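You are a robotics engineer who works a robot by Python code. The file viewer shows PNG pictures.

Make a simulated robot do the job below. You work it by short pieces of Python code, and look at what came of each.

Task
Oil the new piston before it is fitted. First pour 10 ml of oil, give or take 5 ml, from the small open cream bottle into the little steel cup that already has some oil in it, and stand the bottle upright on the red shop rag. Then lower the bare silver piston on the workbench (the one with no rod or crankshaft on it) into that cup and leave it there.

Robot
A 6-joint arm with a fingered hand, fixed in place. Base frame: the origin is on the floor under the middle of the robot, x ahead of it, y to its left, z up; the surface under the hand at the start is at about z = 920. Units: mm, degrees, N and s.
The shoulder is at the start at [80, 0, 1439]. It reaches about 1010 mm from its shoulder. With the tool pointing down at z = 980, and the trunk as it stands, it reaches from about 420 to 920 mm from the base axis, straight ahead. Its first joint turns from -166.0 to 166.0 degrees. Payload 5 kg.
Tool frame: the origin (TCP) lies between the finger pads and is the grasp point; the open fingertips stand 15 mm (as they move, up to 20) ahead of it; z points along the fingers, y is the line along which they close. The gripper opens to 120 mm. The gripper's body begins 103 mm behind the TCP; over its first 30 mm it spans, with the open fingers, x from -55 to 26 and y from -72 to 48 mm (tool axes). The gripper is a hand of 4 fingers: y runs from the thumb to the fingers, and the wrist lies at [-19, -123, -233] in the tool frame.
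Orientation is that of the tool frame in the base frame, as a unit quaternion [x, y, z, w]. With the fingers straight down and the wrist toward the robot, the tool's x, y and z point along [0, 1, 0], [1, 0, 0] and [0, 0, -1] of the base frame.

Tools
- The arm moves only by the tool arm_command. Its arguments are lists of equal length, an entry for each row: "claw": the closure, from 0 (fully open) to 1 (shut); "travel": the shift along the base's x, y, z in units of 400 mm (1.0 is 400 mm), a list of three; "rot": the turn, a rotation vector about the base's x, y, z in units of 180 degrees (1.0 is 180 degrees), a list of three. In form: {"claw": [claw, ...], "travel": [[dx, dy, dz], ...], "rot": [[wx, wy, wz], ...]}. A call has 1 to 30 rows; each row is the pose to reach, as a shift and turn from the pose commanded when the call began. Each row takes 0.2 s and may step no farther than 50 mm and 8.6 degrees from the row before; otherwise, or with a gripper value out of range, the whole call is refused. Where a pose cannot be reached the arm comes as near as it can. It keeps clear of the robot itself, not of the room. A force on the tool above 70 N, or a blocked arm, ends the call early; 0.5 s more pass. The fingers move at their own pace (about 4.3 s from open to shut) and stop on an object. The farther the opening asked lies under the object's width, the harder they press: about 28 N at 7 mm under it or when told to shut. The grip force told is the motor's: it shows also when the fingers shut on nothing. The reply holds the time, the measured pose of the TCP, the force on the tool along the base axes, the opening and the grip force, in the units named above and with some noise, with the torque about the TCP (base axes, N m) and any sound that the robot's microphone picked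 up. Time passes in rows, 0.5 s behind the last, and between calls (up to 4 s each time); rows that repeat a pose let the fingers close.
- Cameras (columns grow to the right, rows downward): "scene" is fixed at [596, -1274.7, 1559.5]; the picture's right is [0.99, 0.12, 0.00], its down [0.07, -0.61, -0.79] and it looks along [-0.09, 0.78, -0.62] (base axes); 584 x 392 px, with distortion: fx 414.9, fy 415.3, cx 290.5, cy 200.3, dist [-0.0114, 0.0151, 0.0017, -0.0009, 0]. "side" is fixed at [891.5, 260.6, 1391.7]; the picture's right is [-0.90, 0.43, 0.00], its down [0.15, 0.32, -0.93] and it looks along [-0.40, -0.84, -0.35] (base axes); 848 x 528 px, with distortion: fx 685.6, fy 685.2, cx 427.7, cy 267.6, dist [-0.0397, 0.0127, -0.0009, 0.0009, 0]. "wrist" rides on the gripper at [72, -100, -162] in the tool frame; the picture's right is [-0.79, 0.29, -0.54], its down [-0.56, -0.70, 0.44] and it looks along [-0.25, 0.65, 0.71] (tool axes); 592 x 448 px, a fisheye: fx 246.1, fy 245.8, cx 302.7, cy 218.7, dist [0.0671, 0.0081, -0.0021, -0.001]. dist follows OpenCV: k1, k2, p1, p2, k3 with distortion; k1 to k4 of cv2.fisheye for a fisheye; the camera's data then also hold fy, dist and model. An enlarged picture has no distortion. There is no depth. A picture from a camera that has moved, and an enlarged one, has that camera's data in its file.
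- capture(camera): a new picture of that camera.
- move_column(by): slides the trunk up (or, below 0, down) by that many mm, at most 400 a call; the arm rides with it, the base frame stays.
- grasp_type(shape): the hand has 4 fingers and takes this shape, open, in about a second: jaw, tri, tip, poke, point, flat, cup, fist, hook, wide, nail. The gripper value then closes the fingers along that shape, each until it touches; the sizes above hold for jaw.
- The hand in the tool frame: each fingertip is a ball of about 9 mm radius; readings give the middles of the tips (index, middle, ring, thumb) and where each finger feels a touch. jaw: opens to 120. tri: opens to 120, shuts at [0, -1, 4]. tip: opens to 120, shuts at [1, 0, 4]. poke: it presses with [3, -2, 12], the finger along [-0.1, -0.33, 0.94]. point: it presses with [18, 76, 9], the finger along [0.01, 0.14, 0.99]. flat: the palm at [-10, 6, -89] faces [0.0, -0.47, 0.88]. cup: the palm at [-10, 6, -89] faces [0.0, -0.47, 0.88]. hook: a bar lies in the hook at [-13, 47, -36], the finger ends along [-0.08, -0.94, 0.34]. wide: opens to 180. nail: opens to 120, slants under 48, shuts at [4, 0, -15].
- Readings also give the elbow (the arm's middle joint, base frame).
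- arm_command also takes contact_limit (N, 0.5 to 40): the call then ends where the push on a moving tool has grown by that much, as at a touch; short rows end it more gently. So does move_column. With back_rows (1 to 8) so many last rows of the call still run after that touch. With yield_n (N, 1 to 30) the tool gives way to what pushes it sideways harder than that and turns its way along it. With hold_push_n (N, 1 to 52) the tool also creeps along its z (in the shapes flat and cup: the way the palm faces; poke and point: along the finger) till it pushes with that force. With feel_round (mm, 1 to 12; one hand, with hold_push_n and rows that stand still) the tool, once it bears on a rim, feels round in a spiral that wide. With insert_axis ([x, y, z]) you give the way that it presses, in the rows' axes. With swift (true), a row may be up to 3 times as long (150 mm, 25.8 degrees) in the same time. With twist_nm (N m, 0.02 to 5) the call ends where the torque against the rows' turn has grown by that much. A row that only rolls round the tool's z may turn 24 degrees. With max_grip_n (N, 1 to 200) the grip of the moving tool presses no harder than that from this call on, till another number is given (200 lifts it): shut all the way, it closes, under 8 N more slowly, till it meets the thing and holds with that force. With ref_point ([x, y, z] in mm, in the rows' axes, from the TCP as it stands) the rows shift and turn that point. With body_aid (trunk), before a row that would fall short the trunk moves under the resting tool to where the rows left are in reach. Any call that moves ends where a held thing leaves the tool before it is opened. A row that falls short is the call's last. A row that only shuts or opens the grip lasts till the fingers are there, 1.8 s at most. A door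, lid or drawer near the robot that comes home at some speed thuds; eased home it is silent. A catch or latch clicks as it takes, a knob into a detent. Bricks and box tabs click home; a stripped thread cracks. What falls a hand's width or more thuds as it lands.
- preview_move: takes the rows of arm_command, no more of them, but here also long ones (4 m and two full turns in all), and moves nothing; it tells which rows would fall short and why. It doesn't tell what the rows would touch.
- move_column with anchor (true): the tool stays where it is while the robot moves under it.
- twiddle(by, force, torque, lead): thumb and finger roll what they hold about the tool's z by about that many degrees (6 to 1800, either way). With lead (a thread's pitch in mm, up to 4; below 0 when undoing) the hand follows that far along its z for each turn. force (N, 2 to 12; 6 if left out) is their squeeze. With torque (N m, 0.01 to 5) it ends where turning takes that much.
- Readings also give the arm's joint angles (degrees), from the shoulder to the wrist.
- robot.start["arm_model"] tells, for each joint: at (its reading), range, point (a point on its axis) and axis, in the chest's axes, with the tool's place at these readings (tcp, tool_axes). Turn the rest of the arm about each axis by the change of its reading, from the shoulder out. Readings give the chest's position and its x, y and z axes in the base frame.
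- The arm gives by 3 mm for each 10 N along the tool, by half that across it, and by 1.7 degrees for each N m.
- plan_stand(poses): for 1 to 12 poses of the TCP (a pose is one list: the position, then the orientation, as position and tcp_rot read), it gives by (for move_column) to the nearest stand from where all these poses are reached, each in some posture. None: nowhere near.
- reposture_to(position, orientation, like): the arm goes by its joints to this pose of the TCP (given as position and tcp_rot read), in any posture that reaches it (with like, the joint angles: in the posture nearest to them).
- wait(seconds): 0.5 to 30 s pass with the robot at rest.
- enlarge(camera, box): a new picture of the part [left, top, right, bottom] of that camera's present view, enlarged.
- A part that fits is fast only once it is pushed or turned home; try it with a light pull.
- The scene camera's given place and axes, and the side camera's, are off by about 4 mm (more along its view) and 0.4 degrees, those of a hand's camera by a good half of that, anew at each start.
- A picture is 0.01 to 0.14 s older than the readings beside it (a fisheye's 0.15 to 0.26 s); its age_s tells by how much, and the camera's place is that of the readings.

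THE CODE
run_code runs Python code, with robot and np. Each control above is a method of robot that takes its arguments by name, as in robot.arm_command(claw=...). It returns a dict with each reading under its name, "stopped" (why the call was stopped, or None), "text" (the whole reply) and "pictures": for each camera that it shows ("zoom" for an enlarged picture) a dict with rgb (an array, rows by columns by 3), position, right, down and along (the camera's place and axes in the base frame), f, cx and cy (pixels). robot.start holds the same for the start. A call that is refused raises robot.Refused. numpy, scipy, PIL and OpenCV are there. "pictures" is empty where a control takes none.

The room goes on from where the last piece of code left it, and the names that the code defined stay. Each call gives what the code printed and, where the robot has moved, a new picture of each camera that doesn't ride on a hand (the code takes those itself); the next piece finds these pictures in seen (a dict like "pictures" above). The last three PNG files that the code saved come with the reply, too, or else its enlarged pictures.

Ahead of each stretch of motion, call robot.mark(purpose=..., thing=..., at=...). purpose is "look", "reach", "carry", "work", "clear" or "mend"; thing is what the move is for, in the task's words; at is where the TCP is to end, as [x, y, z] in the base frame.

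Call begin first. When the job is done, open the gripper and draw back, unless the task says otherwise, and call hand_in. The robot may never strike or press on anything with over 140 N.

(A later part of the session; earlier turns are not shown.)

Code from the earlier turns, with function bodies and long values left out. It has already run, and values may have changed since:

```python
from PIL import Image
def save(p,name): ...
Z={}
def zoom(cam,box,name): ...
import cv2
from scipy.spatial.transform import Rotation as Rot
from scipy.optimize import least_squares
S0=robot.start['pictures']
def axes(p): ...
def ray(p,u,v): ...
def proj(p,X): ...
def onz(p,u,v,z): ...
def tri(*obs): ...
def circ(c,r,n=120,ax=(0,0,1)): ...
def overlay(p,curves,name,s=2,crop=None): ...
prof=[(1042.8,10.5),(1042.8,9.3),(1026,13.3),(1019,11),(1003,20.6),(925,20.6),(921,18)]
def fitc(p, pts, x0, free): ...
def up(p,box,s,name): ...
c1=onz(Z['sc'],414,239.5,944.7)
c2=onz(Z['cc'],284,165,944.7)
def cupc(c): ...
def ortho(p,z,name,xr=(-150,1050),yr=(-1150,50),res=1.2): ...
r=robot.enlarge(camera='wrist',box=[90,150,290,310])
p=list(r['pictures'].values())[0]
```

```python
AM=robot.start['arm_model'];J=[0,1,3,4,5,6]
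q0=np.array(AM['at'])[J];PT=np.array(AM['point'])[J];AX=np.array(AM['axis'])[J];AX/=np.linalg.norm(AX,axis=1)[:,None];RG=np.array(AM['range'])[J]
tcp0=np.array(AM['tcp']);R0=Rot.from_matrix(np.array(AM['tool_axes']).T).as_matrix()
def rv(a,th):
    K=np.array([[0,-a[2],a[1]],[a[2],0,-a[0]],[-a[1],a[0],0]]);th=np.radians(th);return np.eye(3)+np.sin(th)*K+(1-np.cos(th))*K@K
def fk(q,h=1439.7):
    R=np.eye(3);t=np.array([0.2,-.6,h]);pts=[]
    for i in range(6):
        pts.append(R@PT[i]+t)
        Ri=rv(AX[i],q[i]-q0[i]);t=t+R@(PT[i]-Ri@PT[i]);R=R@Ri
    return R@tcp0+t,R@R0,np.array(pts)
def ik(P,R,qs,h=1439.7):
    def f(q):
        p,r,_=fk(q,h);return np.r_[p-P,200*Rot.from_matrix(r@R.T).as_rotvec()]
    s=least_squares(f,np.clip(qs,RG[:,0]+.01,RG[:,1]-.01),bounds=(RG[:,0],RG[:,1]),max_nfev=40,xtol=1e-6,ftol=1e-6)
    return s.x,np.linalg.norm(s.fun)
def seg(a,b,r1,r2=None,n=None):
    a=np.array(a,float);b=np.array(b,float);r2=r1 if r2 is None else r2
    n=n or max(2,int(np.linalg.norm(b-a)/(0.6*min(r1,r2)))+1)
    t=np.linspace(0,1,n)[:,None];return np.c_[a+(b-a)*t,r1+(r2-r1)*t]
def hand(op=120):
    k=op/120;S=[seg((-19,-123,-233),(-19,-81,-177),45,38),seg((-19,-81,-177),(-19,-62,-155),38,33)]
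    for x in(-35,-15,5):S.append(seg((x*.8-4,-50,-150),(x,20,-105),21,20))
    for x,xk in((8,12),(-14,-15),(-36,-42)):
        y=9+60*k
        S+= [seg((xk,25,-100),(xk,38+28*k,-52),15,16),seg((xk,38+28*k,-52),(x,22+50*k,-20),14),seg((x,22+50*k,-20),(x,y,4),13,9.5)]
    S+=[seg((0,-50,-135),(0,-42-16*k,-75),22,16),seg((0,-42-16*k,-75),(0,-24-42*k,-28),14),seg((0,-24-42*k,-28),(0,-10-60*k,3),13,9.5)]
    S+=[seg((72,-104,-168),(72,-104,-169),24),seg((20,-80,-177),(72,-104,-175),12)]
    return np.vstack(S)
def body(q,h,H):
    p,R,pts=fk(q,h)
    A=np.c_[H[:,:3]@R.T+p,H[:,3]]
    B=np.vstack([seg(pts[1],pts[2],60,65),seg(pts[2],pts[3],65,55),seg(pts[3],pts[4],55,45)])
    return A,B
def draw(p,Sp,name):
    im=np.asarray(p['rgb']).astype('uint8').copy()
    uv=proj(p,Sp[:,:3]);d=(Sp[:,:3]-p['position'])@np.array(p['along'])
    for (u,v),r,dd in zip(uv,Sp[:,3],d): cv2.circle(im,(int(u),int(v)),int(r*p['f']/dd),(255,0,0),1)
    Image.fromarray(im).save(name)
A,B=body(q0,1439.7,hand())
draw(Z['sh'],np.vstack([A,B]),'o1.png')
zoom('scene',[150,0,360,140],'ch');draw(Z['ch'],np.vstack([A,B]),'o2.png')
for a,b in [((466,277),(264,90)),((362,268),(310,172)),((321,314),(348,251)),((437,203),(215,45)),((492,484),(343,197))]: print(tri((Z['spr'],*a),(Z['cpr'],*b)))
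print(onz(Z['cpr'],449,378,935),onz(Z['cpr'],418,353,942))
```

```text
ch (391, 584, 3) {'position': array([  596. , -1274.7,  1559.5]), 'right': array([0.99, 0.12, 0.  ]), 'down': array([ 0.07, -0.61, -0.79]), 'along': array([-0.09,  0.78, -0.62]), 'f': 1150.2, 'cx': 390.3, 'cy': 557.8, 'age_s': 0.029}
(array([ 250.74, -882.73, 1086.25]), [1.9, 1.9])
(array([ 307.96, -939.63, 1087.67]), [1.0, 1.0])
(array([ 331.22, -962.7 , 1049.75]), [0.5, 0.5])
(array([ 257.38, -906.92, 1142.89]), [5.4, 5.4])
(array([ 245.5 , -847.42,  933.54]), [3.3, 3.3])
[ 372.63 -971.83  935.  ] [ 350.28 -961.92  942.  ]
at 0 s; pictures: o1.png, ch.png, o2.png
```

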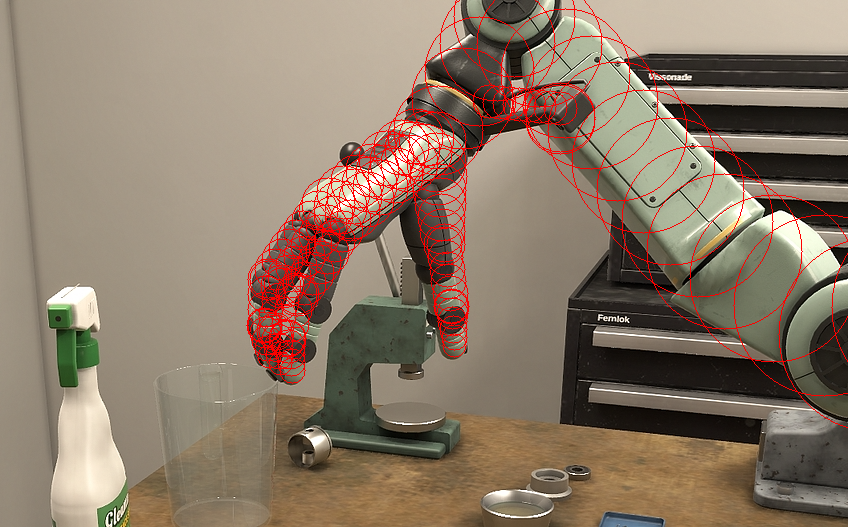

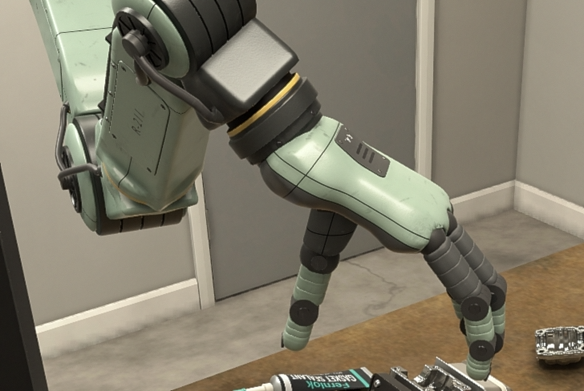

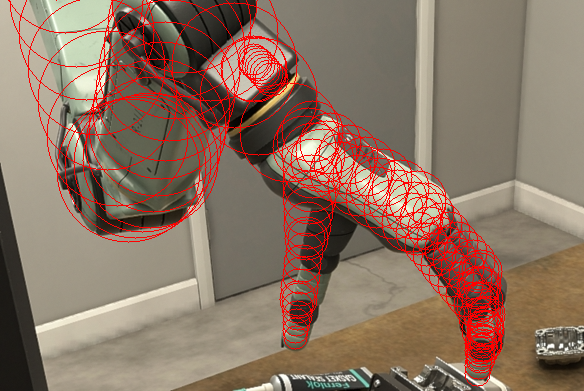

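```python
def hand(op=120,ring=None):
    k=op/120;S=[seg((-19,-123,-233),(-19,-81,-177),52,38),seg((-19,-81,-177),(-19,-62,-155),38,33)]
    for x in(-35,-15,5):S.append(seg((x*.8-4,-50,-150),(x,20,-105),21,20))
    for x,xk in((8,12),(-14,-15),(-36,-42)):
        kk=k if (x>-30 or ring is None) else ring/120
        y=9+60*kk
        S+= [seg((xk,25,-100),(xk,30+34*kk,-52),15,16),seg((xk,30+34*kk,-52),(x,16+54*kk,-20),14),seg((x,16+54*kk,-20),(x,y,4),13,9.5)]
    S+=[seg((0,-38,-130),(0,-32-20*k,-70),22,17),seg((0,-32-20*k,-70),(0,-20-45*k,-28),14),seg((0,-20-45*k,-28),(0,-10-60*k,3),13,9.5)]
    S+=[seg((72,-104,-168),(72,-104,-169),24),seg((20,-80,-177),(72,-104,-175),12)]
    return np.vstack(S)
def box(c,half,ang,ztop):
    c=np.array(c,float);a=np.radians(ang);M=np.array([[np.cos(a),np.sin(a)],[-np.sin(a),np.cos(a)]])
    def f(P):
        d=np.c_[np.abs((P[:,:2]-c)@M.T)-half,P[:,2]-ztop]
        return np.linalg.norm(np.maximum(d,0),axis=1)+np.minimum(d.max(1),0)
    return f
def cyl(c,r,ztop):
    def f(P):
        d=np.c_[np.linalg.norm(P[:,:2]-c,axis=1)-r,P[:,2]-ztop]
        return np.linalg.norm(np.maximum(d,0),axis=1)+np.minimum(d.max(1),0)
    return f
tt=np.array([.76,.65]);nn=np.array([.65,-.76])
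OBS={'table':box(tt*700+nn*700,(1300,390),40.5,920),'engine':box((527,-320),(68,40),43,1037),'studs':box((460,-380),(32,22),43,1022),
 'crank':cyl((402,-450),48,968),'oldpis':cyl((338,-420),28,962),'spray':cyl((695,-660),60,1200),'beaker':cyl((527,-790),66,1068),
 'press':box((280,-943),(66,22),-45,1090),'ram':cyl((250,-911),16,1145),'pressbase':box((277,-942),(95,48),-45,945),'plate':cyl((250,-911),42,962),'lever':box((250,-975),(60,18),-45,1262),
 'vise':box((-70,-620),(150,90),-50,1100),'cup':cyl((273.5,-646),36,945.5),'cap':cyl((651,-480),14,935),'collar':cyl((186,-712),26,945),'tray':cyl((185,-575),48,935)}
BOT=np.array([624.8,-412.3]);CUP=np.array([273.5,-646.])
def clear(Sp,skip=(),extra={}):
    o={k:float((f(Sp[:,:3])-Sp[:,3]).min()) for k,f in {**OBS,**extra}.items() if k not in skip}
    k=min(o,key=o.get);return round(o[k]),k
def ori(yaw,pitch,roll=0):
    a,p=np.radians([yaw,pitch]);z=np.array([np.cos(a)*np.cos(p),np.sin(a)*np.cos(p),-np.sin(p)]);x=np.array([np.cos(a)*np.sin(p),np.sin(a)*np.sin(p),np.cos(p)])
    return np.c_[x,np.cross(z,x),z]@rv([1,0,0],roll)
def track(Ps,Rs,q,h):
    Q=[];E=[]
    for P,R in zip(Ps,Rs):
        q,e=ik(P,R,q,h);Q.append(q);E.append(e)
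    return np.array(Q),np.array(E)
def lin(P0,Ra,P1,Rb,n):
    w=Rot.from_matrix(Rb@Ra.T).as_rotvec();t=np.linspace(0,1,n+1)[1:]
    return [P0+(np.array(P1)-P0)*s for s in t],[Rot.from_rotvec(w*s).as_matrix()@Ra for s in t]
Pst=np.array(robot.start['position'])
H80=hand(85)
for pitch in(15,25,35):
  for yaw in(-110,-90,-70,-50,-30,-10,10,25,40,55,70):
    P=np.r_[BOT,988];R=ori(yaw,pitch)
    Q,E=track(*lin(Pst,R0,P,R,5),q0,1439.7)
    A,B=body(Q[-1],1439.7,H80)
    print(pitch,yaw,Q[-1].round(),round(E.max(),1),clear(A),clear(B))
```

```text
15 -110 [  17.   57.   12.  -59. -104. -157.] 81.6 (-44, 'engine') (97, 'engine')
15 -90 [  16.   40.   45.  -70. -101.  172.] 60.1 (-40, 'engine') (73, 'engine')
15 -70 [ 15.  32.  53. -75. -89. 172.] 19.8 (-44, 'engine') (66, 'engine')
15 -50 [ 18.  20.  70. -77. -71. 167.] 0.0 (-57, 'engine') (45, 'engine')
15 -30 [ 25.  10.  84. -69. -45. 153.] 0.0 (-57, 'engine') (37, 'engine')
15 -10 [ 36.   6.  89. -34. -20. 116.] 0.0 (-46, 'engine') (39, 'engine')
15 10 [ 48.   9.  85.  51. -26.  28.] 0.0 (-45, 'studs') (26, 'studs')
15 25 [ 54.  16.  76.  71. -43.   6.] 0.0 (-26, 'studs') (14, 'studs')
15 40 [ 58.  26.  61.  78. -60.  -7.] 0.0 (9, 'cap') (17, 'crank')
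15 55 [ 60.  42.  32.  82. -74. -23.] 0.0 (9, 'cap') (25, 'crank')
15 70 [ 59.  54.  12.  78. -80. -34.] 27.6 (21, 'engine') (56, 'crank')
25 -110 [  18.   59.   12.  -52. -104. -161.] 70.7 (-39, 'engine') (108, 'engine')
25 -90 [  17.   44.   40.  -64. -103.  172.] 41.6 (-34, 'engine') (78, 'engine')
25 -70 [ 16.  36.  49. -70. -92. 170.] 0.0 (-36, 'engine') (66, 'engine')
25 -50 [ 18.  21.  75. -68. -75. 152.] 0.0 (-49, 'engine') (45, 'engine')
25 -30 [ 25.  11.  89. -56. -53. 134.] 0.0 (-46, 'engine') (33, 'engine')
25 -10 [ 36.   7.  94. -24. -34.  99.] 0.0 (-39, 'engine') (36, 'engine')
25 10 [ 47.  10.  90.  29. -35.  43.] 0.0 (-21, 'studs') (26, 'engine')
25 25 [ 53.  16.  82.  53. -47.  17.] 0.0 (-16, 'studs') (22, 'studs')
25 40 [ 57.  25.  69.  65. -61.   0.] 0.0 (10, 'studs') (43, 'studs')
25 55 [ 59.  37.  48.  71. -73. -15.] 0.0 (13, 'cap') (57, 'crank')
25 70 [ 58.  56.  12.  72. -79. -36.] 12.3 (20, 'cap') (82, 'crank')
35 -110 [  19.   62.   12.  -46. -104. -166.] 61.3 (-33, 'engine') (120, 'engine')
35 -90 [  18.   49.   34.  -57. -104.  172.] 25.7 (-28, 'engine') (87, 'engine')
35 -70 [ 17.  37.  54. -63. -95. 159.] 0.0 (-32, 'engine') (69, 'engine')
35 -50 [ 19.  24.  77. -60. -80. 140.] 0.0 (-33, 'engine') (53, 'engine')
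35 -30 [ 25.  14.  91. -47. -62. 120.] 0.0 (-31, 'engine') (43, 'engine')
35 -10 [ 35.  10.  96. -22. -47.  91.] 0.0 (-24, 'engine') (47, 'engine')
35 10 [ 45.  12.  94.  16. -45.  50.] 0.0 (-8, 'engine') (38, 'engine')
35 25 [ 51.  17.  87.  38. -53.  24.] 0.0 (8, 'studs') (45, 'studs')
35 40 [ 55.  24.  76.  52. -63.   6.] 0.0 (12, 'cap') (51, 'studs')
35 55 [ 57.  34.  59.  60. -73. -10.] 0.0 (14, 'cap') (61, 'studs')
35 70 [ 57.  51.  27.  64. -80. -31.] 0.0 (20, 'cap') (87, 'studs')
at 0 s; pictures: none, as the robot has not moved
```

```python
PITCH=20;HG=66  # TCP above bottle bottom
H41=hand(41)
def bottle_spheres(base,ax):
    return np.vstack([seg(base+ax*15,base+ax*83,21.5),seg(base+ax*90,base+ax*118,18,11)])
def lipz(th): return np.interp(th,[0,30,50,60,70,80,90,110],[1085,1058,1022,1004,988,977,972,970])
def pourpose(yaw,rel,th,pitch=PITCH):
    a=np.radians(yaw+rel);d=np.array([np.cos(a),np.sin(a),0]);T=rv(np.cross([0,0,1],d),th)
    R=T@ori(yaw,pitch);ax=T[:,2]
    lip=np.r_[CUP,lipz(th)]-d*np.interp(th,[0,50,110],[45,6,4])
    base=lip-T@d*10.5-ax*123
    f=np.array([np.cos(np.radians(yaw)),np.sin(np.radians(yaw)),0])
    return base+ax*HG+T@f*3,R,base,ax
def vis(cam,Sp):
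    o=np.array(cam);dd=CUP-o[:2];a0=np.arctan2(dd[1],dd[0]);n=0
    for a in a0+np.radians(np.linspace(-50,50,10)):
        X=np.r_[CUP+32*np.array([np.cos(a),np.sin(a)]),935];d=(o-X)/np.linalg.norm(o-X)
        v=Sp[:,:3]-X;s=v@d;n+=not np.any((np.linalg.norm(v-np.outer(s,d),axis=1)<Sp[:,3])&(s>0))
    return n
Rg=ori(48,PITCH);Pg=np.r_[BOT,920+HG]
qg=track(*lin(Pst,R0,Pg,Rg,5),q0,1439.7)[0][-1]
for yaw in(45,30,15,0,-15,-30,-45):
  for rel in(-90,-60,-30,0,30,60):
    P,R,_,_=pourpose(yaw,rel,0)
    Q,E=track(*lin(Pg,Rg,P,R,4),qg,1439.7);q=Q[-1];e=E[-1];cl=[];vs=[];Qs=[]
    for th in(0,20,40,60,75,90,100):
        P,R,b,ax=pourpose(yaw,rel,th);q,ee=ik(P,R,q);e=max(e,ee);Qs.append(q)
        A,B=body(q,1439.7,H41);cl.append(clear(np.vstack([A,B])))
        if th in(75,90): Sp=np.vstack([A,B,bottle_spheres(b,ax)]);vs.append((vis(S0['scene']['position'],Sp),vis(S0['side']['position'],Sp)))
    if e<5: print(yaw,rel,round(e,1),Qs[0].round(),Qs[-1].round(),min(cl),vs)
```

```text
30 -30 0.0 [100.  52.  22.  74. -87. -28.] [ 70.  54.  43. -27. -97.   5.] (-67, 'vise') [(10, 10), (10, 10)]
15 -30 0.0 [101.  30.  63.  73. -78.  -5.] [  70.   57.   37.  -27. -100.   19.] (-62, 'vise') [(10, 10), (10, 10)]
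15 0 0.0 [100.  36.  54.  74. -77.  -9.] [ 69.  28.  85. -28. -77.  -7.] (-66, 'vise') [(10, 10), (10, 10)]
15 30 0.0 [ 98.  41.  44.  75. -74. -13.] [ 83.  15.  91.  29. -37. -58.] (-66, 'vise') [(10, 10), (10, 10)]
15 60 0.0 [ 96.  44.  38.  76. -71. -15.] [  95.   36.   35.  109.  -71. -135.] (-75, 'vise') [(6, 10), (5, 10)]
0 -90 0.0 [ 94.  13.  90.  64. -61.  12.] [  92.   55.   18.   49. -103.   70.] (-57, 'vise') [(10, 8), (10, 9)]
0 -30 0.0 [ 99.  18.  83.  67. -65.   8.] [  71.   60.   30.  -24. -104.   34.] (-6, 'vise') [(10, 10), (10, 10)]
0 0 0.0 [ 99.  22.  77.  68. -65.   6.] [ 66.  31.  81. -38. -84.   8.] (-29, 'vise') [(10, 10), (10, 10)]
0 30 0.0 [ 98.  26.  70.  69. -63.   3.] [ 77.  12.  95.  -6. -34. -22.] (-42, 'vise') [(10, 10), (10, 10)]
0 60 0.0 [ 96.  29.  65.  69. -60.   2.] [  93.   22.   59.  112.  -52. -130.] (-39, 'vise') [(8, 10), (6, 10)]
-15 -90 0.0 [ 87.   6.  99.  48. -45.  30.] [  93.   36.   55.   56. -102.   94.] (-42, 'vise') [(10, 5), (10, 5)]
-15 -30 0.0 [ 94.   8.  97.  54. -50.  23.] [  72.   63.   24.  -20. -106.   49.] (13, 'cup') [(10, 10), (10, 10)]
-15 0 0.0 [ 95.  11.  92.  56. -51.  21.] [ 64.  35.  74. -44. -92.  22.] (26, 'cup') [(10, 10), (10, 10)]
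-15 30 0.0 [ 95.  15.  87.  57. -49.  19.] [ 69.  12.  95. -38. -42.  10.] (8, 'vise') [(10, 10), (10, 10)]
-15 60 0.0 [ 93.  19.  81.  57. -47.  19.] [  88.   13.   72.  119.  -33. -137.] (1, 'table') [(10, 10), (10, 10)]
-30 -90 0.0 [ 77.   2. 104.  14. -33.  63.] [ 91.  26.  72.  57. -93. 110.] (-8, 'cup') [(10, 2), (10, 2)]
-30 -60 0.0 [ 81.   0. 106.  21. -34.  57.] [  85.   53.   39.   25. -115.   88.] (4, 'cup') [(10, 8), (10, 9)]
-30 -30 0.0 [ 85.   1. 105.  27. -36.  50.] [  73.   65.   19.  -14. -107.   64.] (13, 'cup') [(10, 10), (10, 10)]
-30 0 0.0 [ 88.   3. 102.  32. -37.  45.] [  63.   40.   64.  -47. -101.   36.] (26, 'cup') [(10, 10), (10, 10)]
-30 30 0.0 [ 89.   7.  97.  34. -37.  43.] [ 63.  15.  91. -57. -57.  29.] (15, 'tray') [(10, 10), (10, 10)]
-30 60 1.4 [ 88.  11.  92.  34. -35.  43.] [  81.    8.   80.  153.  -15. -172.] (2, 'table') [(10, 10), (10, 10)]
-45 -90 0.0 [ 66.   3. 103. -30. -36. 108.] [ 88.  18.  84.  53. -80. 123.] (-8, 'cup') [(10, 0), (10, 4)]
-45 -60 0.0 [ 68.  -0. 106. -26. -35. 104.] [  85.   44.   56.   31. -115.  106.] (4, 'cup') [(10, 5), (10, 5)]
-45 0 0.0 [ 77.  -1. 107. -12. -33.  90.] [  62.   46.   52.  -47. -108.   51.] (26, 'cup') [(10, 10), (10, 10)]
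-45 30 0.0 [ 80.   2. 103.  -7. -32.  85.] [ 58.  21.  82. -67. -73.  42.] (14, 'tray') [(10, 10), (10, 10)]
-45 60 0.0 [ 81.   6.  99.  -6. -31.  84.] [  72.    6.   81. -128.  -22.  107.] (1, 'table') [(10, 10), (10, 10)]
at 0 s; pictures: none, as the robot has not moved
```

```python
from scipy.interpolate import CubicSpline, PchipInterpolator
from scipy.spatial.transform import RotationSpline
ST={'P':Pst.copy(),'R':ori(0,90),'q':q0.copy(),'h':1439.7,'c':0.0}
def plan(wps,v=30,wdeg=6.0,n=None,ease=0.25):
    # wps: list of (P,R,claw); smooth path from commanded pose
    Ps=np.array([ST['P']]+[np.array(w[0],float) for w in wps]);Rs=Rot.from_matrix([ST['R']]+[w[1] for w in wps]);Cs=[ST['c']]+[w[2] for w in wps]
    d=np.maximum(np.linalg.norm(np.diff(Ps,axis=0),axis=1)/v,np.degrees((Rs[1:]*Rs[:-1].inv()).magnitude())/wdeg);d=np.maximum(d,.3)
    T=np.r_[0,np.cumsum(d)];n=n or max(2,int(np.ceil(T[-1]/(1-ease))))
    u=(np.arange(n)+.5)/n;sp=np.minimum(1,np.minimum(u,1-u)/ease) if ease>0 else np.ones(n);s=np.cumsum(sp)/sp.sum()*T[-1];s[-1]=T[-1]
    P=PchipInterpolator(T,Ps)(s)
    rvs=(Rs*Rs[0].inv()).as_rotvec();R=(Rot.from_rotvec(PchipInterpolator(T,rvs)(s))*Rs[0]).as_matrix()
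    return list(P),list(R),list(np.interp(s,T,Cs))
def rows(pl):
    P,R,C=pl
    return dict(claw=[float(np.clip(c,0,1)) for c in C],travel=[[float(x) for x in (p-ST['P'])/400] for p in P],rot=[[float(x) for x in Rot.from_matrix(r@ST['R'].T).as_rotvec()/np.pi] for r in R])
def check(pl,op=None,extra={},held=None,skip=(),every=1,h=None,q=None,Hf=None):
    P,R,C=pl;q=ST['q'] if q is None else q;h=h or ST['h'];pp,rp=ST['P'],ST['R']
    for i,(p,r,c) in enumerate(zip(P,R,C)):
        q,e=ik(p,r,q,h);A,B=body(q,h,(Hf or hand)(op or 120*(1-c)))
        hs=clear(np.c_[held[:,:3]@r.T+p,held[:,3]],skip) if held is not None else ''
        if i%every==0 or i==len(P)-1: print(i,p.round(),q.round(),round(e,1),'step',round(np.linalg.norm(p-pp)),round(np.degrees(Rot.from_matrix(r@rp.T).magnitude()),1),clear(A,skip,extra),clear(B,skip,extra),hs)
        pp,rp=p,r
def upd(r):
    ST['q']=np.array(r['joint angles'])[J];ST['h']=r['chest position'][2];ST['r']=r
def go(pl,show=True,**kw):
    P,R,C=pl
    for i in range(0,len(P),30):
        part=(P[i:i+30],R[i:i+30],C[i:i+30])
        r=robot.arm_command(**rows(part),**kw);upd(r)
        if r['stopped']:
            ST['P']=np.array(r['position']);ST['R']=Rot.from_quat(r['tcp_rot']).as_matrix();print('STOPPED',r['stopped']);break
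        ST['P'],ST['R'],ST['c']=np.array(part[0][-1]),part[1][-1],part[2][-1]
    if show: print(r['text']);print('cmd',ST['P'])
    return r
YG=48;fg=np.array([np.cos(np.radians(YG)),np.sin(np.radians(YG)),0])
Rg=ori(YG,PITCH);Pg=np.r_[BOT,920+HG]+3*fg
Ppre=Pg-Rg[:,2]*55
pl=plan([((545,-503,1060),ori(40,42),.2),(Ppre,Rg,.3)],wdeg=7)
BX={'bottle':cyl(BOT,21,1043)}
check(pl,extra=BX)
print(robot.preview_move(**rows(pl))['text'])
poses=[(Pg,Rg),(Pg+[0,0,90],Rg),(np.array([420,-560,1070]),ori(10,PITCH))]+[pourpose(-30,0,t)[:2] for t in(0,30,60,80,100)]
print(robot.preview_move(**rows(([p for p,_ in poses],[r for _,r in poses],[.5]*len(poses))))['text'])
for yaw in(0,10,20,30,40):
    P=np.array([835,-425,989.]);Q,E=track(*lin(Pg,Rg,P,ori(yaw,PITCH),4),qg,1439.7);A,B=body(Q[-1],1439.7,hand(80));print(yaw,Q[-1].round(),E[-1].round(1),clear(A),clear(B))
```

```text
0 [ 503. -508. 1156.] [  44.   42.   96.  -26. -108.   30.] 0.0 step 1 0.9 (114, 'engine') (151, 'engine') 
1 [ 503. -508. 1154.] [  45.   41.   98.  -23. -107.   30.] 0.0 step 2 2.7 (113, 'engine') (150, 'engine') 
2 [ 504. -508. 1149.] [  47.   39.  100.  -18. -106.   28.] 0.0 step 4 4.4 (109, 'engine') (150, 'engine') 
3 [ 505. -508. 1143.] [  49.   38.  101.  -11. -103.   27.] 0.0 step 7 6.0 (104, 'engine') (152, 'engine') 
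4 [ 508. -508. 1134.] [  52.   36.  102.   -2. -100.   25.] 0.0 step 9 7.2 (98, 'engine') (147, 'table') 
5 [ 512. -507. 1124.] [ 55.  34. 101.   6. -96.  23.] 0.0 step 11 7.0 (91, 'engine') (140, 'table') 
6 [ 517. -507. 1113.] [ 58.  33.  99.  15. -93.  21.] 0.0 step 12 6.8 (83, 'engine') (135, 'table') 
7 [ 522. -506. 1102.] [ 60.  32.  96.  23. -89.  18.] 0.0 step 13 6.6 (76, 'engine') (131, 'table') 
8 [ 528. -506. 1090.] [ 62.  32.  92.  31. -85.  15.] 0.0 step 13 6.5 (68, 'engine') (130, 'table') 
9 [ 535. -505. 1078.] [ 64.  32.  87.  38. -82.  12.] 0.0 step 14 6.3 (62, 'engine') (130, 'table') 
10 [ 542. -503. 1065.] [ 65.  32.  81.  46. -79.   8.] 0.0 step 15 6.2 (57, 'engine') (131, 'table') 
11 [ 551. -500. 1051.] [ 66.  33.  74.  53. -77.   3.] 0.0 step 16 6.2 (52, 'engine') (126, 'oldpis') 
12 [ 563. -486. 1036.] [ 65.  33.  68.  60. -75.  -1.] 0.0 step 24 6.6 (44, 'engine') (109, 'oldpis') 
13 [ 575. -470. 1023.] [ 65.  33.  62.  66. -73.  -5.] 0.0 step 24 5.6 (39, 'engine') (90, 'oldpis') 
14 [ 585. -458. 1013.] [ 64.  34.  57.  71. -73.  -8.] 0.0 step 18 4.1 (37, 'engine') (75, 'oldpis') 
15 [ 590. -451. 1007.] [ 63.  34.  54.  73. -72. -10.] 0.0 step 11 2.4 (31, 'cap') (65, 'crank') 
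16 [ 592. -448. 1005.] [ 63.  34.  52.  74. -72. -11.] 0.0 step 4 0.8 (28, 'cap') (61, 'crank') 
would fall short: row 10, 11, 12, 13, 14, 15, 16, 17 (row 10: the arm is stretched; short by 7.0 mm and 3.0 degrees; the last pose is in reach with the trunk moved by -400.0 mm; with body_aid the robot looks for a place from which the rows are in reach)
fingertips at the last pose, as now bent (base frame): [[604.0, -423.0, 1069.0], [621.0, -437.0, 1069.0], [635.0, -455.0, 1071.0], [577.0, -464.0, 940.0]]
would fall short: row 1, 2, 3 (row 1: the arm is stretched; short by 78.0 mm and 28.0 degrees; another posture of the arm reaches the last pose; with body_aid the robot looks for a place from which the rows are in reach)
fingertips at the last pose, as now bent (base frame): [[275.0, -638.0, 952.0], [265.0, -657.0, 951.0], [256.0, -677.0, 955.0], [170.0, -586.0, 1022.0]]
0 [ 30.  38.  43. -51. -11. 130.] 0.0 (-37, 'engine') (-31, 'engine')
10 [34. 39. 40. 42. -7. 35.] 0.0 (-27, 'engine') (-28, 'engine')
20 [ 38.  45.  29.  87. -18. -15.] 0.0 (-4, 'engine') (-18, 'engine')
30 [ 40.  54.  12.  99. -29. -32.] 10.7 (16, 'engine') (0, 'engine')
40 [ 42.  55.  12.  90. -35. -28.] 30.6 (31, 'engine') (15, 'engine')
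at 0 s; pictures: scene, side
```

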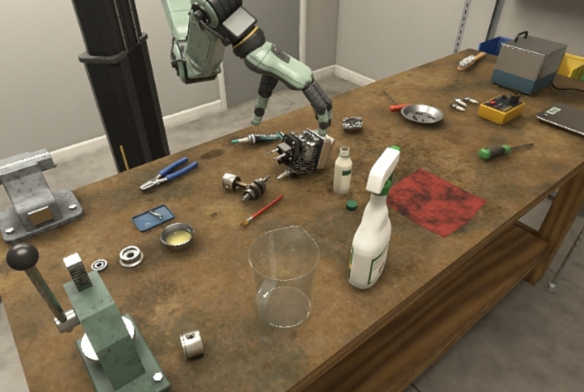

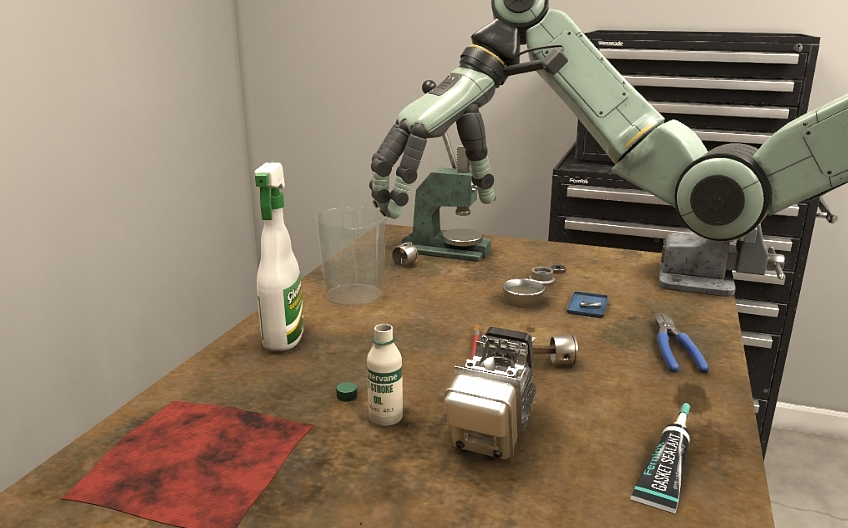

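```python
ST['R']=ori(90,90);print(ST['R'],R0)
for pitch,hg in((20,68),(26,68),(32,68)):
  for xy in((790,-435),(810,-445),(830,-450)):
    for yaw in(22,30,38,46):
        P=np.array([*xy,922.+hg]);Q,E=track(*lin(Pg,Rg,P,ori(yaw,pitch),4),qg,1439.7);A,B=body(Q[-1],1439.7,hand(75))
        if E[-1]<3:print(pitch,xy,yaw,Q[-1].round(),E[-1].round(1),clear(A),clear(B))
```

```text
[[ 0.  1.  0.]
 [ 1. -0.  0.]
 [ 0.  0. -1.]] [[ 0.  1.  0.]
 [ 1.  0. -0.]
 [-0.  0. -1.]]
20 (790, -435) 22 [ 42.  38.  44.  71. -25.   1.] 0.0 (-20, 'engine') (-27, 'engine')
20 (790, -435) 30 [ 44.  45.  30.  84. -34. -16.] 0.0 (4, 'engine') (-15, 'engine')
20 (810, -445) 22 [ 41.  44.  31.  84. -24. -13.] 0.0 (-1, 'engine') (-18, 'engine')
26 (790, -435) 22 [ 41.  37.  49.  52. -28.  16.] 0.0 (-3, 'engine') (-6, 'engine')
26 (790, -435) 30 [ 44.  43.  38.  67. -34.  -2.] 0.0 (15, 'engine') (0, 'engine')
26 (790, -435) 38 [ 45.  56.  12.  84. -40. -27.] 2.8 (27, 'table') (23, 'engine')
26 (810, -445) 22 [ 41.  43.  38.  60. -25.   8.] 0.0 (12, 'engine') (-1, 'engine')
26 (810, -445) 30 [ 43.  54.  16.  84. -31. -22.] 0.0 (26, 'table') (14, 'engine')
26 (830, -450) 22 [ 40.  51.  22.  77. -21. -10.] 0.0 (26, 'table') (9, 'engine')
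32 (790, -435) 22 [ 40.  37.  52.  38. -31.  27.] 0.0 (17, 'engine') (11, 'engine')
32 (790, -435) 30 [ 43.  42.  43.  53. -36.   8.] 0.0 (28, 'table') (17, 'engine')
32 (790, -435) 38 [ 45.  51.  26.  67. -40. -12.] 0.0 (28, 'table') (32, 'engine')
32 (810, -445) 22 [ 40.  43.  42.  42. -28.  22.] 0.0 (28, 'table') (18, 'engine')
32 (810, -445) 30 [ 42.  49.  29.  61. -32.  -1.] 0.0 (28, 'table') (27, 'engine')
32 (830, -450) 22 [ 39.  49.  30.  50. -23.  13.] 0.0 (28, 'table') (25, 'engine')
at 0 s; pictures: none, as the robot has not moved
```

```python
PITCH=37;HG=68
def pourpose(yaw,rel,th,pitch=None):
    pitch=pitch or PITCH
    a=np.radians(yaw+rel);d=np.array([np.cos(a),np.sin(a),0]);T=rv(np.cross([0,0,1],d),th)
    R=T@ori(yaw,pitch);ax=T[:,2]
    lip=np.r_[CUP,lipz(th)]-d*np.interp(th,[0,50,110],[45,6,4])
    base=lip-T@d*10.5-ax*123
    return base+ax*HG,R,base,ax
Pg=np.r_[BOT,920+HG]
for yaw in(35,42,48,55):
    Rg=ori(yaw,PITCH);Q,E=track(*lin(Pst,R0,Pg,Rg,5),q0,1439.7);A,B=body(Q[-1],1439.7,hand(85,120));print('grasp',yaw,Q[-1].round(),clear(A),clear(B))
qg=Q[-1]
for xy in((800,-435),(815,-440),(830,-440)):
    for yaw in(18,24,30):
        P=np.array([*xy,922.+HG]);Q,E=track(*lin(Pg,Rg,P,ori(yaw,PITCH),4),qg,1439.7);A,B=body(Q[-1],1439.7,hand(75,120))
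        print(xy,yaw,Q[-1].round(),E[-1].round(1),clear(A,('table',)),clear(B))
for yaw in(-10,-20,-30,-40):
  for rel in(0,12,25):
    P,R,_,_=pourpose(yaw,rel,0)
    Q,E=track(*lin(Pg,Rg,P,R,4),qg,1439.7);q=Q[-1];e=E[-1];cl=[];vs=[];Qs=[]
    for th in(0,20,40,60,75,90,100):
        P,R,b,ax=pourpose(yaw,rel,th);q,ee=ik(P,R,q);e=max(e,ee);Qs.append(q)
        A,B=body(q,1439.7,hand(41,120));cl.append(clear(np.vstack([A,B])))
        if th in(75,90): Sp=np.vstack([A,B,bottle_spheres(b,ax)]);vs.append((vis(S0['scene']['position'],Sp),vis(S0['side']['position'],Sp)))
    print(yaw,rel,round(e,1),Qs[0].round(),Qs[-1].round(),min(cl),vs)
```

```text
grasp 35 [ 54.  22.  81.  46. -60.  13.] (12, 'cap') (51, 'studs')
grasp 42 [ 55.  26.  75.  51. -65.   4.] (12, 'cap') (54, 'studs')
grasp 48 [ 56.  29.  69.  55. -69.  -2.] (12, 'cap') (57, 'studs')
grasp 55 [ 57.  34.  60.  58. -73. -10.] (14, 'cap') (62, 'studs')
(800, -435) 18 [ 37.  38.  54.  20. -33.  43.] 0.0 (34, 'engine') (24, 'engine')
(800, -435) 24 [ 39.  41.  49.  32. -34.  28.] 0.0 (41, 'engine') (28, 'engine')
(800, -435) 30 [ 41.  44.  42.  44. -37.  14.] 0.0 (50, 'engine') (34, 'engine')
(815, -440) 18 [ 37.  41.  47.  21. -30.  42.] 0.0 (40, 'engine') (30, 'engine')
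(815, -440) 24 [ 39.  44.  42.  35. -31.  25.] 0.0 (49, 'engine') (34, 'engine')
(815, -440) 30 [ 41.  49.  33.  48. -33.   9.] 0.0 (60, 'engine') (41, 'engine')
(830, -440) 18 [ 36.  45.  42.  22. -27.  41.] 0.0 (46, 'engine') (34, 'engine')
(830, -440) 24 [ 38.  48.  35.  37. -28.  23.] 0.0 (55, 'engine') (39, 'engine')
(830, -440) 30 [ 40.  54.  22.  55. -29.   1.] 0.0 (67, 'engine') (50, 'engine')
-10 0 0.0 [ 94.  17.  96.  39. -65.  24.] [ 60.  39.  61. -57. -90.  18.] (17, 'vise') [(10, 10), (10, 10)]
-10 12 0.0 [ 94.  18.  94.  40. -64.  23.] [ 60.  27.  76. -60. -75.  16.] (10, 'vise') [(10, 10), (10, 10)]
-10 25 0.0 [ 94.  20.  91.  40. -63.  23.] [ 62.  16.  86. -62. -52.  18.] (3, 'vise') [(10, 10), (10, 8)]
-20 0 0.0 [ 90.  11. 103.  28. -59.  37.] [ 60.  44.  50. -57. -96.  28.] (27, 'vise') [(10, 10), (10, 10)]
-20 12 0.0 [ 91.  13. 101.  28. -59.  36.] [ 58.  32.  68. -64. -83.  24.] (20, 'vise') [(10, 10), (10, 10)]
-20 25 0.0 [ 91.  15.  99.  28. -58.  36.] [ 59.  20.  81. -69. -63.  26.] (13, 'crank') [(10, 10), (10, 2)]
-30 0 0.0 [ 85.   7. 108.  12. -56.  53.] [  60.   52.   36.  -56. -100.   39.] (28, 'cup') [(10, 10), (10, 10)]
-30 12 0.0 [ 86.   9. 107.  13. -56.  52.] [ 57.  37.  58. -66. -91.  32.] (25, 'tray') [(10, 10), (10, 10)]
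-30 25 0.0 [ 86.  10. 104.  14. -55.  51.] [ 57.  25.  73. -73. -74.  33.] (18, 'crank') [(10, 10), (10, 5)]
-40 0 5.5 [ 79.   5. 111.  -5. -55.  71.] [  60.   63.   12.  -51. -100.   55.] (28, 'cup') [(10, 10), (10, 10)]
-40 12 0.0 [ 80.   6. 110.  -4. -55.  70.] [ 57.  44.  45. -66. -98.  42.] (25, 'tray') [(10, 10), (10, 10)]
-40 25 0.0 [ 81.   8. 108.  -3. -55.  69.] [ 56.  31.  64. -76. -84.  40.] (19, 'tray') [(10, 10), (10, 10)]
at 0 s; pictures: none, as the robot has not moved
```

```python
YG=45;fg=np.array([np.cos(np.radians(YG)),np.sin(np.radians(YG)),0])
Rg=ori(YG,PITCH);Pg=np.r_[BOT,920+HG];Ppre=Pg-Rg[:,2]*45
pl=plan([((555,-478,1066),ori(47,47),.22),(Ppre,Rg,.3)],wdeg=6.5)
check(pl,extra=BX,Hf=lambda o:hand(o,120))
pv=robot.preview_move(**rows(pl))['text'];print(pv)
poses=[(Pg,Rg),(Pg+[0,0,90],Rg),(np.array([420,-560,1070]),ori(10,PITCH))]+[pourpose(-25,6,t)[:2] for t in(0,30,60,80,100,50,0)]+[(np.array([600,-480,1080]),ori(20,PITCH)),(np.array([825,-440,990]),ori(24,PITCH))]
pv2=robot.preview_move(**rows(([p for p,_ in poses],[r for _,r in poses],[.5]*len(poses))))['text'];print(pv2)
if 'would fall short: row' not in pv+pv2:
    robot.mark(purpose='reach',thing='small open cream bottle',at=Pg.tolist())
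    r=robot.grasp_type(shape='tri');print(r['text'])
    go(pl)
    w1=robot.capture(camera='wrist')['pictures']['wrist'];save(w1,'w1.png')
    zoom('side',[300,260,520,440],'s1');zoom('scene',[240,110,390,220],'c1')
```

```text
0 [ 503. -508. 1157.] [  60.   47.   84.   33. -108.  -42.] 0.0 step 0 1.2 (93, 'spray') (192, 'studs') 
1 [ 503. -508. 1156.] [  61.   47.   84.   34. -107.  -39.] 0.0 step 1 3.4 (92, 'spray') (192, 'studs') 
2 [ 504. -508. 1153.] [  61.   47.   84.   35. -106.  -34.] 0.0 step 3 5.5 (91, 'spray') (191, 'studs') 
3 [ 506. -507. 1148.] [  62.   45.   84.   35. -104.  -28.] 0.0 step 5 7.4 (90, 'spray') (190, 'studs') 
4 [ 510. -505. 1141.] [  62.   44.   85.   36. -102.  -21.] 0.0 step 8 7.9 (90, 'spray') (185, 'studs') 
5 [ 514. -502. 1132.] [ 63.  42.  85.  37. -99. -15.] 0.0 step 10 7.3 (89, 'spray') (180, 'studs') 
6 [ 520. -499. 1121.] [ 63.  41.  85.  38. -97.  -9.] 0.0 step 12 6.6 (89, 'spray') (171, 'table') 
7 [ 527. -495. 1110.] [ 63.  39.  84.  39. -94.  -5.] 0.0 step 14 6.0 (87, 'studs') (162, 'table') 
8 [ 535. -491. 1097.] [ 63.  37.  84.  41. -91.  -1.] 0.0 step 15 5.4 (72, 'engine') (154, 'table') 
9 [ 543. -486. 1084.] [ 63.  36.  82.  43. -88.   1.] 0.0 step 16 4.9 (58, 'engine') (146, 'table') 
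10 [ 552. -480. 1071.] [ 63.  34.  81.  45. -85.   2.] 0.0 step 17 4.4 (45, 'engine') (139, 'table') 
11 [ 563. -472. 1056.] [ 62.  33.  78.  48. -81.   3.] 0.0 step 20 4.1 (35, 'engine') (132, 'oldpis') 
12 [ 578. -458. 1039.] [ 61.  31.  77.  50. -77.   3.] 0.0 step 26 3.4 (32, 'engine') (119, 'oldpis') 
13 [ 590. -447. 1026.] [ 60.  30.  75.  52. -74.   3.] 0.0 step 21 2.3 (31, 'engine') (103, 'studs') 
14 [ 597. -440. 1018.] [ 59.  29.  74.  53. -73.   2.] 0.0 step 13 1.4 (29, 'bottle') (94, 'studs') 
15 [ 599. -438. 1015.] [ 59.  29.  74.  54. -72.   2.] 0.0 step 4 0.5 (28, 'bottle') (90, 'studs') 
every row is in reach
fingertips at the last pose, as now bent (base frame): [[653.0, -480.0, 1020.0], [645.0, -489.0, 1002.0], [633.0, -502.0, 988.0], [552.0, -388.0, 1015.0]]
every row is in reach
fingertips at the last pose, as now bent (base frame): [[860.0, -499.0, 995.0], [849.0, -505.0, 977.0], [833.0, -512.0, 962.0], [798.0, -376.0, 990.0]]
time: 0.9
position: [502.7, -508.4, 1157.1]
tcp_rot: [0.707, 0.707, 0.0, 0.0]
contact_force: [0.2, 0.2, -0.9]
ft_torque: [0.01, -0.04, -0.01]
opening: 118.6
grasp_force: 0.1
shape: tri
fingertips: [[11.3, 67.5, 4.2], [-10.3, 69.4, 4.9], [-33.0, -8.3, -62.8], [1.0, -71.2, 2.7]]
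joint angles: [60.4, 47.7, 0.0, 84.0, 33.4, -108.0, -43.1]
elbow: [241.1, -285.8, 1193.0]
trunk travel left (down, up): [-719.0, 121.0]
chest position: [0.1, -0.6, 1439.7]
chest axes: [[1.0, -0.0001, 0.0], [0.0001, 1.0, 0.0002], [0.0, -0.0002, 1.0]]
time: 4.5
position: [599.1, -437.1, 1015.7]
tcp_rot: [0.828, 0.34, 0.412, -0.17]
contact_force: [0.4, 0.2, -0.1]
ft_torque: [0.01, -0.02, 0.0]
opening: 85.5
grasp_force: 0.1
shape: tri
fingertips: [[10.6, 50.9, 4.7], [-12.5, 51.4, 4.1], [-33.4, -8.4, -64.4], [0.1, -51.7, 3.9]]
joint angles: [59.1, 28.8, 0.0, 74.3, 53.3, -72.1, 2.5]
elbow: [198.4, -195.7, 1104.0]
joints allow a turn about the tool's z of: [120.0, -50.0]
trunk travel left (down, up): [-719.0, 121.0]
chest position: [0.2, -0.4, 1439.7]
chest axes: [[1.0, 0.0, -0.0001], [0.0, 1.0, 0.0], [0.0001, 0.0, 1.0]]
cmd [ 599.39 -437.71 1015.08]
s1 (527, 848, 3) {'position': array([ 891.5,  260.6, 1391.7]), 'right': array([-0.9 ,  0.43,  0.  ]), 'down': array([ 0.15,  0.32, -0.93]), 'along': array([-0.4 , -0.84, -0.35]), 'f': 1996.2, 'cx': 476.0, 'cy': 22.1, 'age_s': 0.029}
c1 (391, 584, 3) {'position': array([  596. , -1274.7,  1559.5]), 'right': array([0.99, 0.12, 0.  ]), 'down': array([ 0.07, -0.61, -0.79]), 'along': array([-0.09,  0.78, -0.62]), 'f': 1474.2, 'cx': 204.4, 'cy': 321.3, 'age_s': 0.051}
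at 4 s; pictures: scene, side, w1.png, s1.png, c1.png
```

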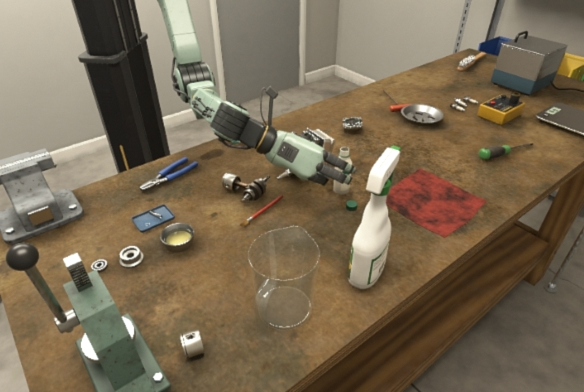

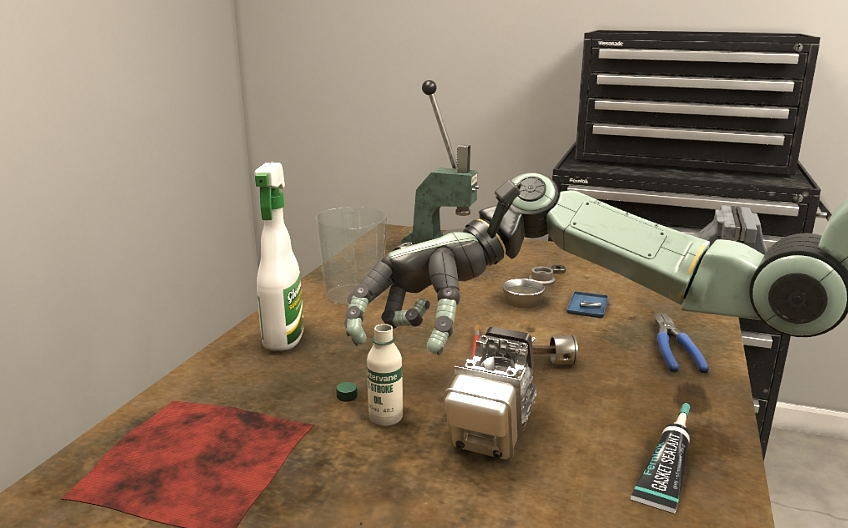

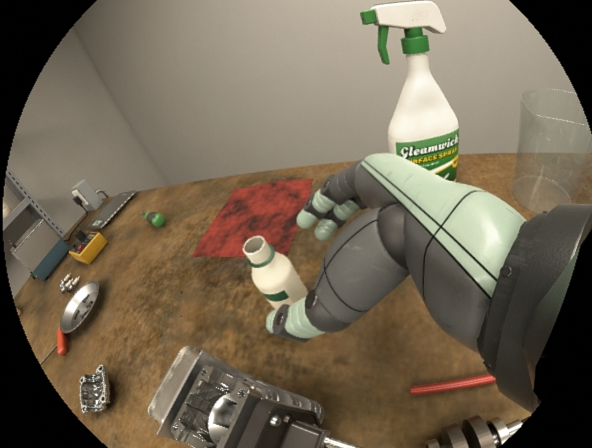

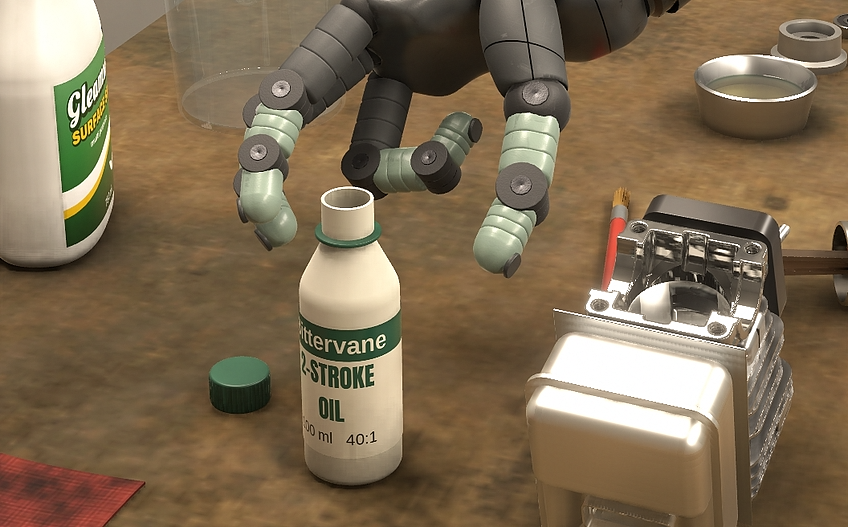

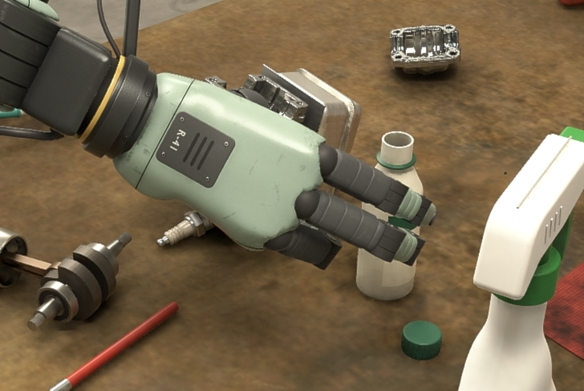

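```python
def pose(r): return np.array(r['position']),Rot.from_quat(r['tcp_rot']).as_matrix()
def tips(r):
    P,R=pose(r);return np.array(r['fingertips'])@R.T+P
T=tips(ST['r']);print(T)
def ball(p,c,r): 
    return circ(c,r,40,ax=np.array(c)-p['position'])
overlay(Z['s1'],[ball(Z['s1'],t,9) for t in T],'o1.png',3,[220,80,580,300])
zoom('wrist',[225,190,345,345],'w1z')
overlay(Z['w1z'],[circ([*BOT,z],r,40) for z,r in prof]+[ball(Z['w1z'],t,9) for t in T],'o2.png',2)
overlay(Z['c1'],[ball(Z['c1'],t,9) for t in T],'o3.png',4,[250,120,480,310])
```

```text
[[ 642.11 -466.16 1021.26]
 [ 632.21 -476.63 1003.18]
 [ 542.36 -481.44 1027.87]
 [ 565.   -398.11 1013.5 ]]
w1z (592, 592, 3) {'position': array([ 470.2, -426. , 1171. ]), 'right': array([-0.44, -0.84, -0.3 ]), 'down': array([-0.48,  0.51, -0.71]), 'along': array([ 0.75, -0.17, -0.63]), 'f': 858.4, 'cx': 365.9, 'cy': 103.2, 'age_s': 0.21}
at 4 s; pictures: w1z.png, o2.png, o3.png
```

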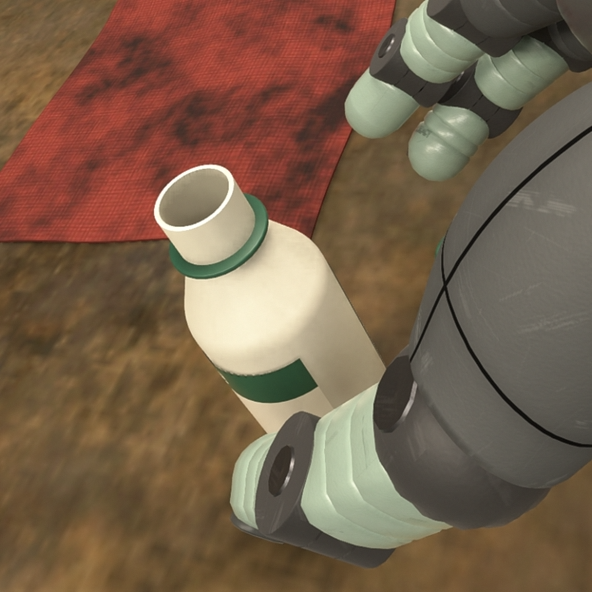

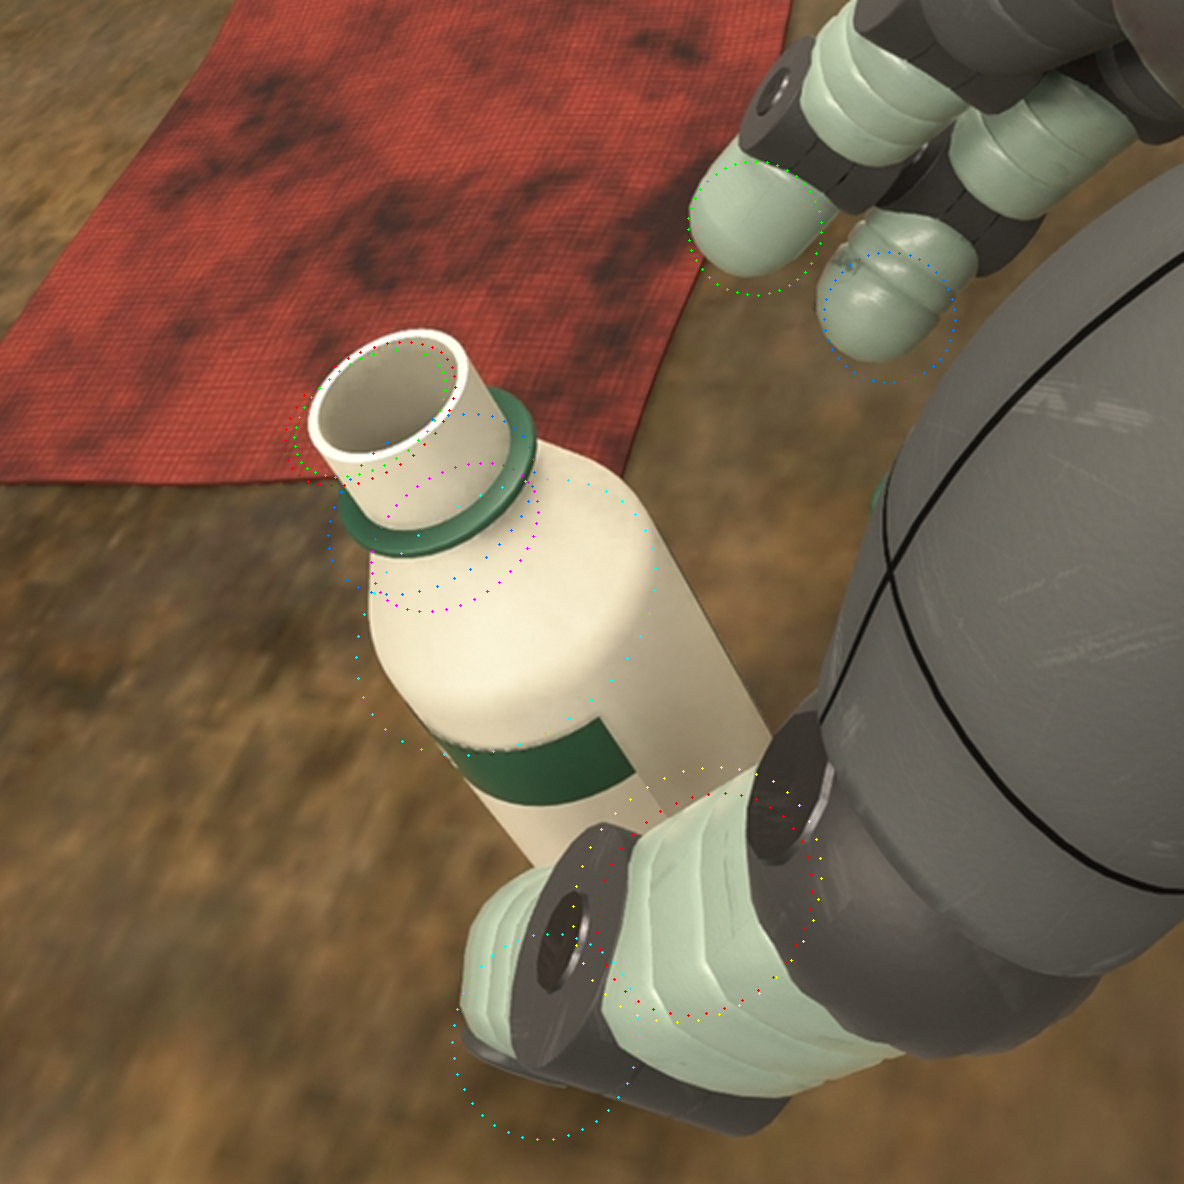

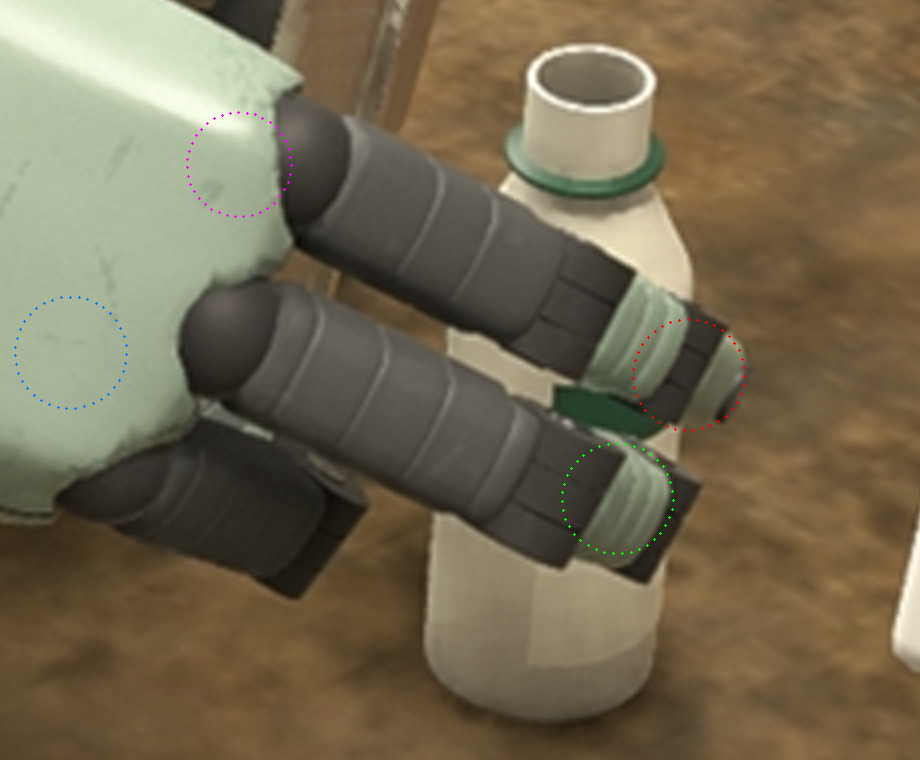

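```python
overlay(Z['s1'],[ball(Z['s1'],t,9) for t in T]+[circ([*BOT,1042.8],10.5,40)],'o1.png',3,[220,80,580,300])
print(tri((Z['sb'],419,72),(Z['cb'],303.5,74),(Z['w1z'],194,197.5)))
print(onz(Z['w1z'],194,197.5,1043))
```

```text
(array([ 624.48, -414.03, 1043.05]), [1.4, 1.4, 1.1])
[ 625.18 -415.   1043.  ]
at 4 s; pictures: o1.png
```

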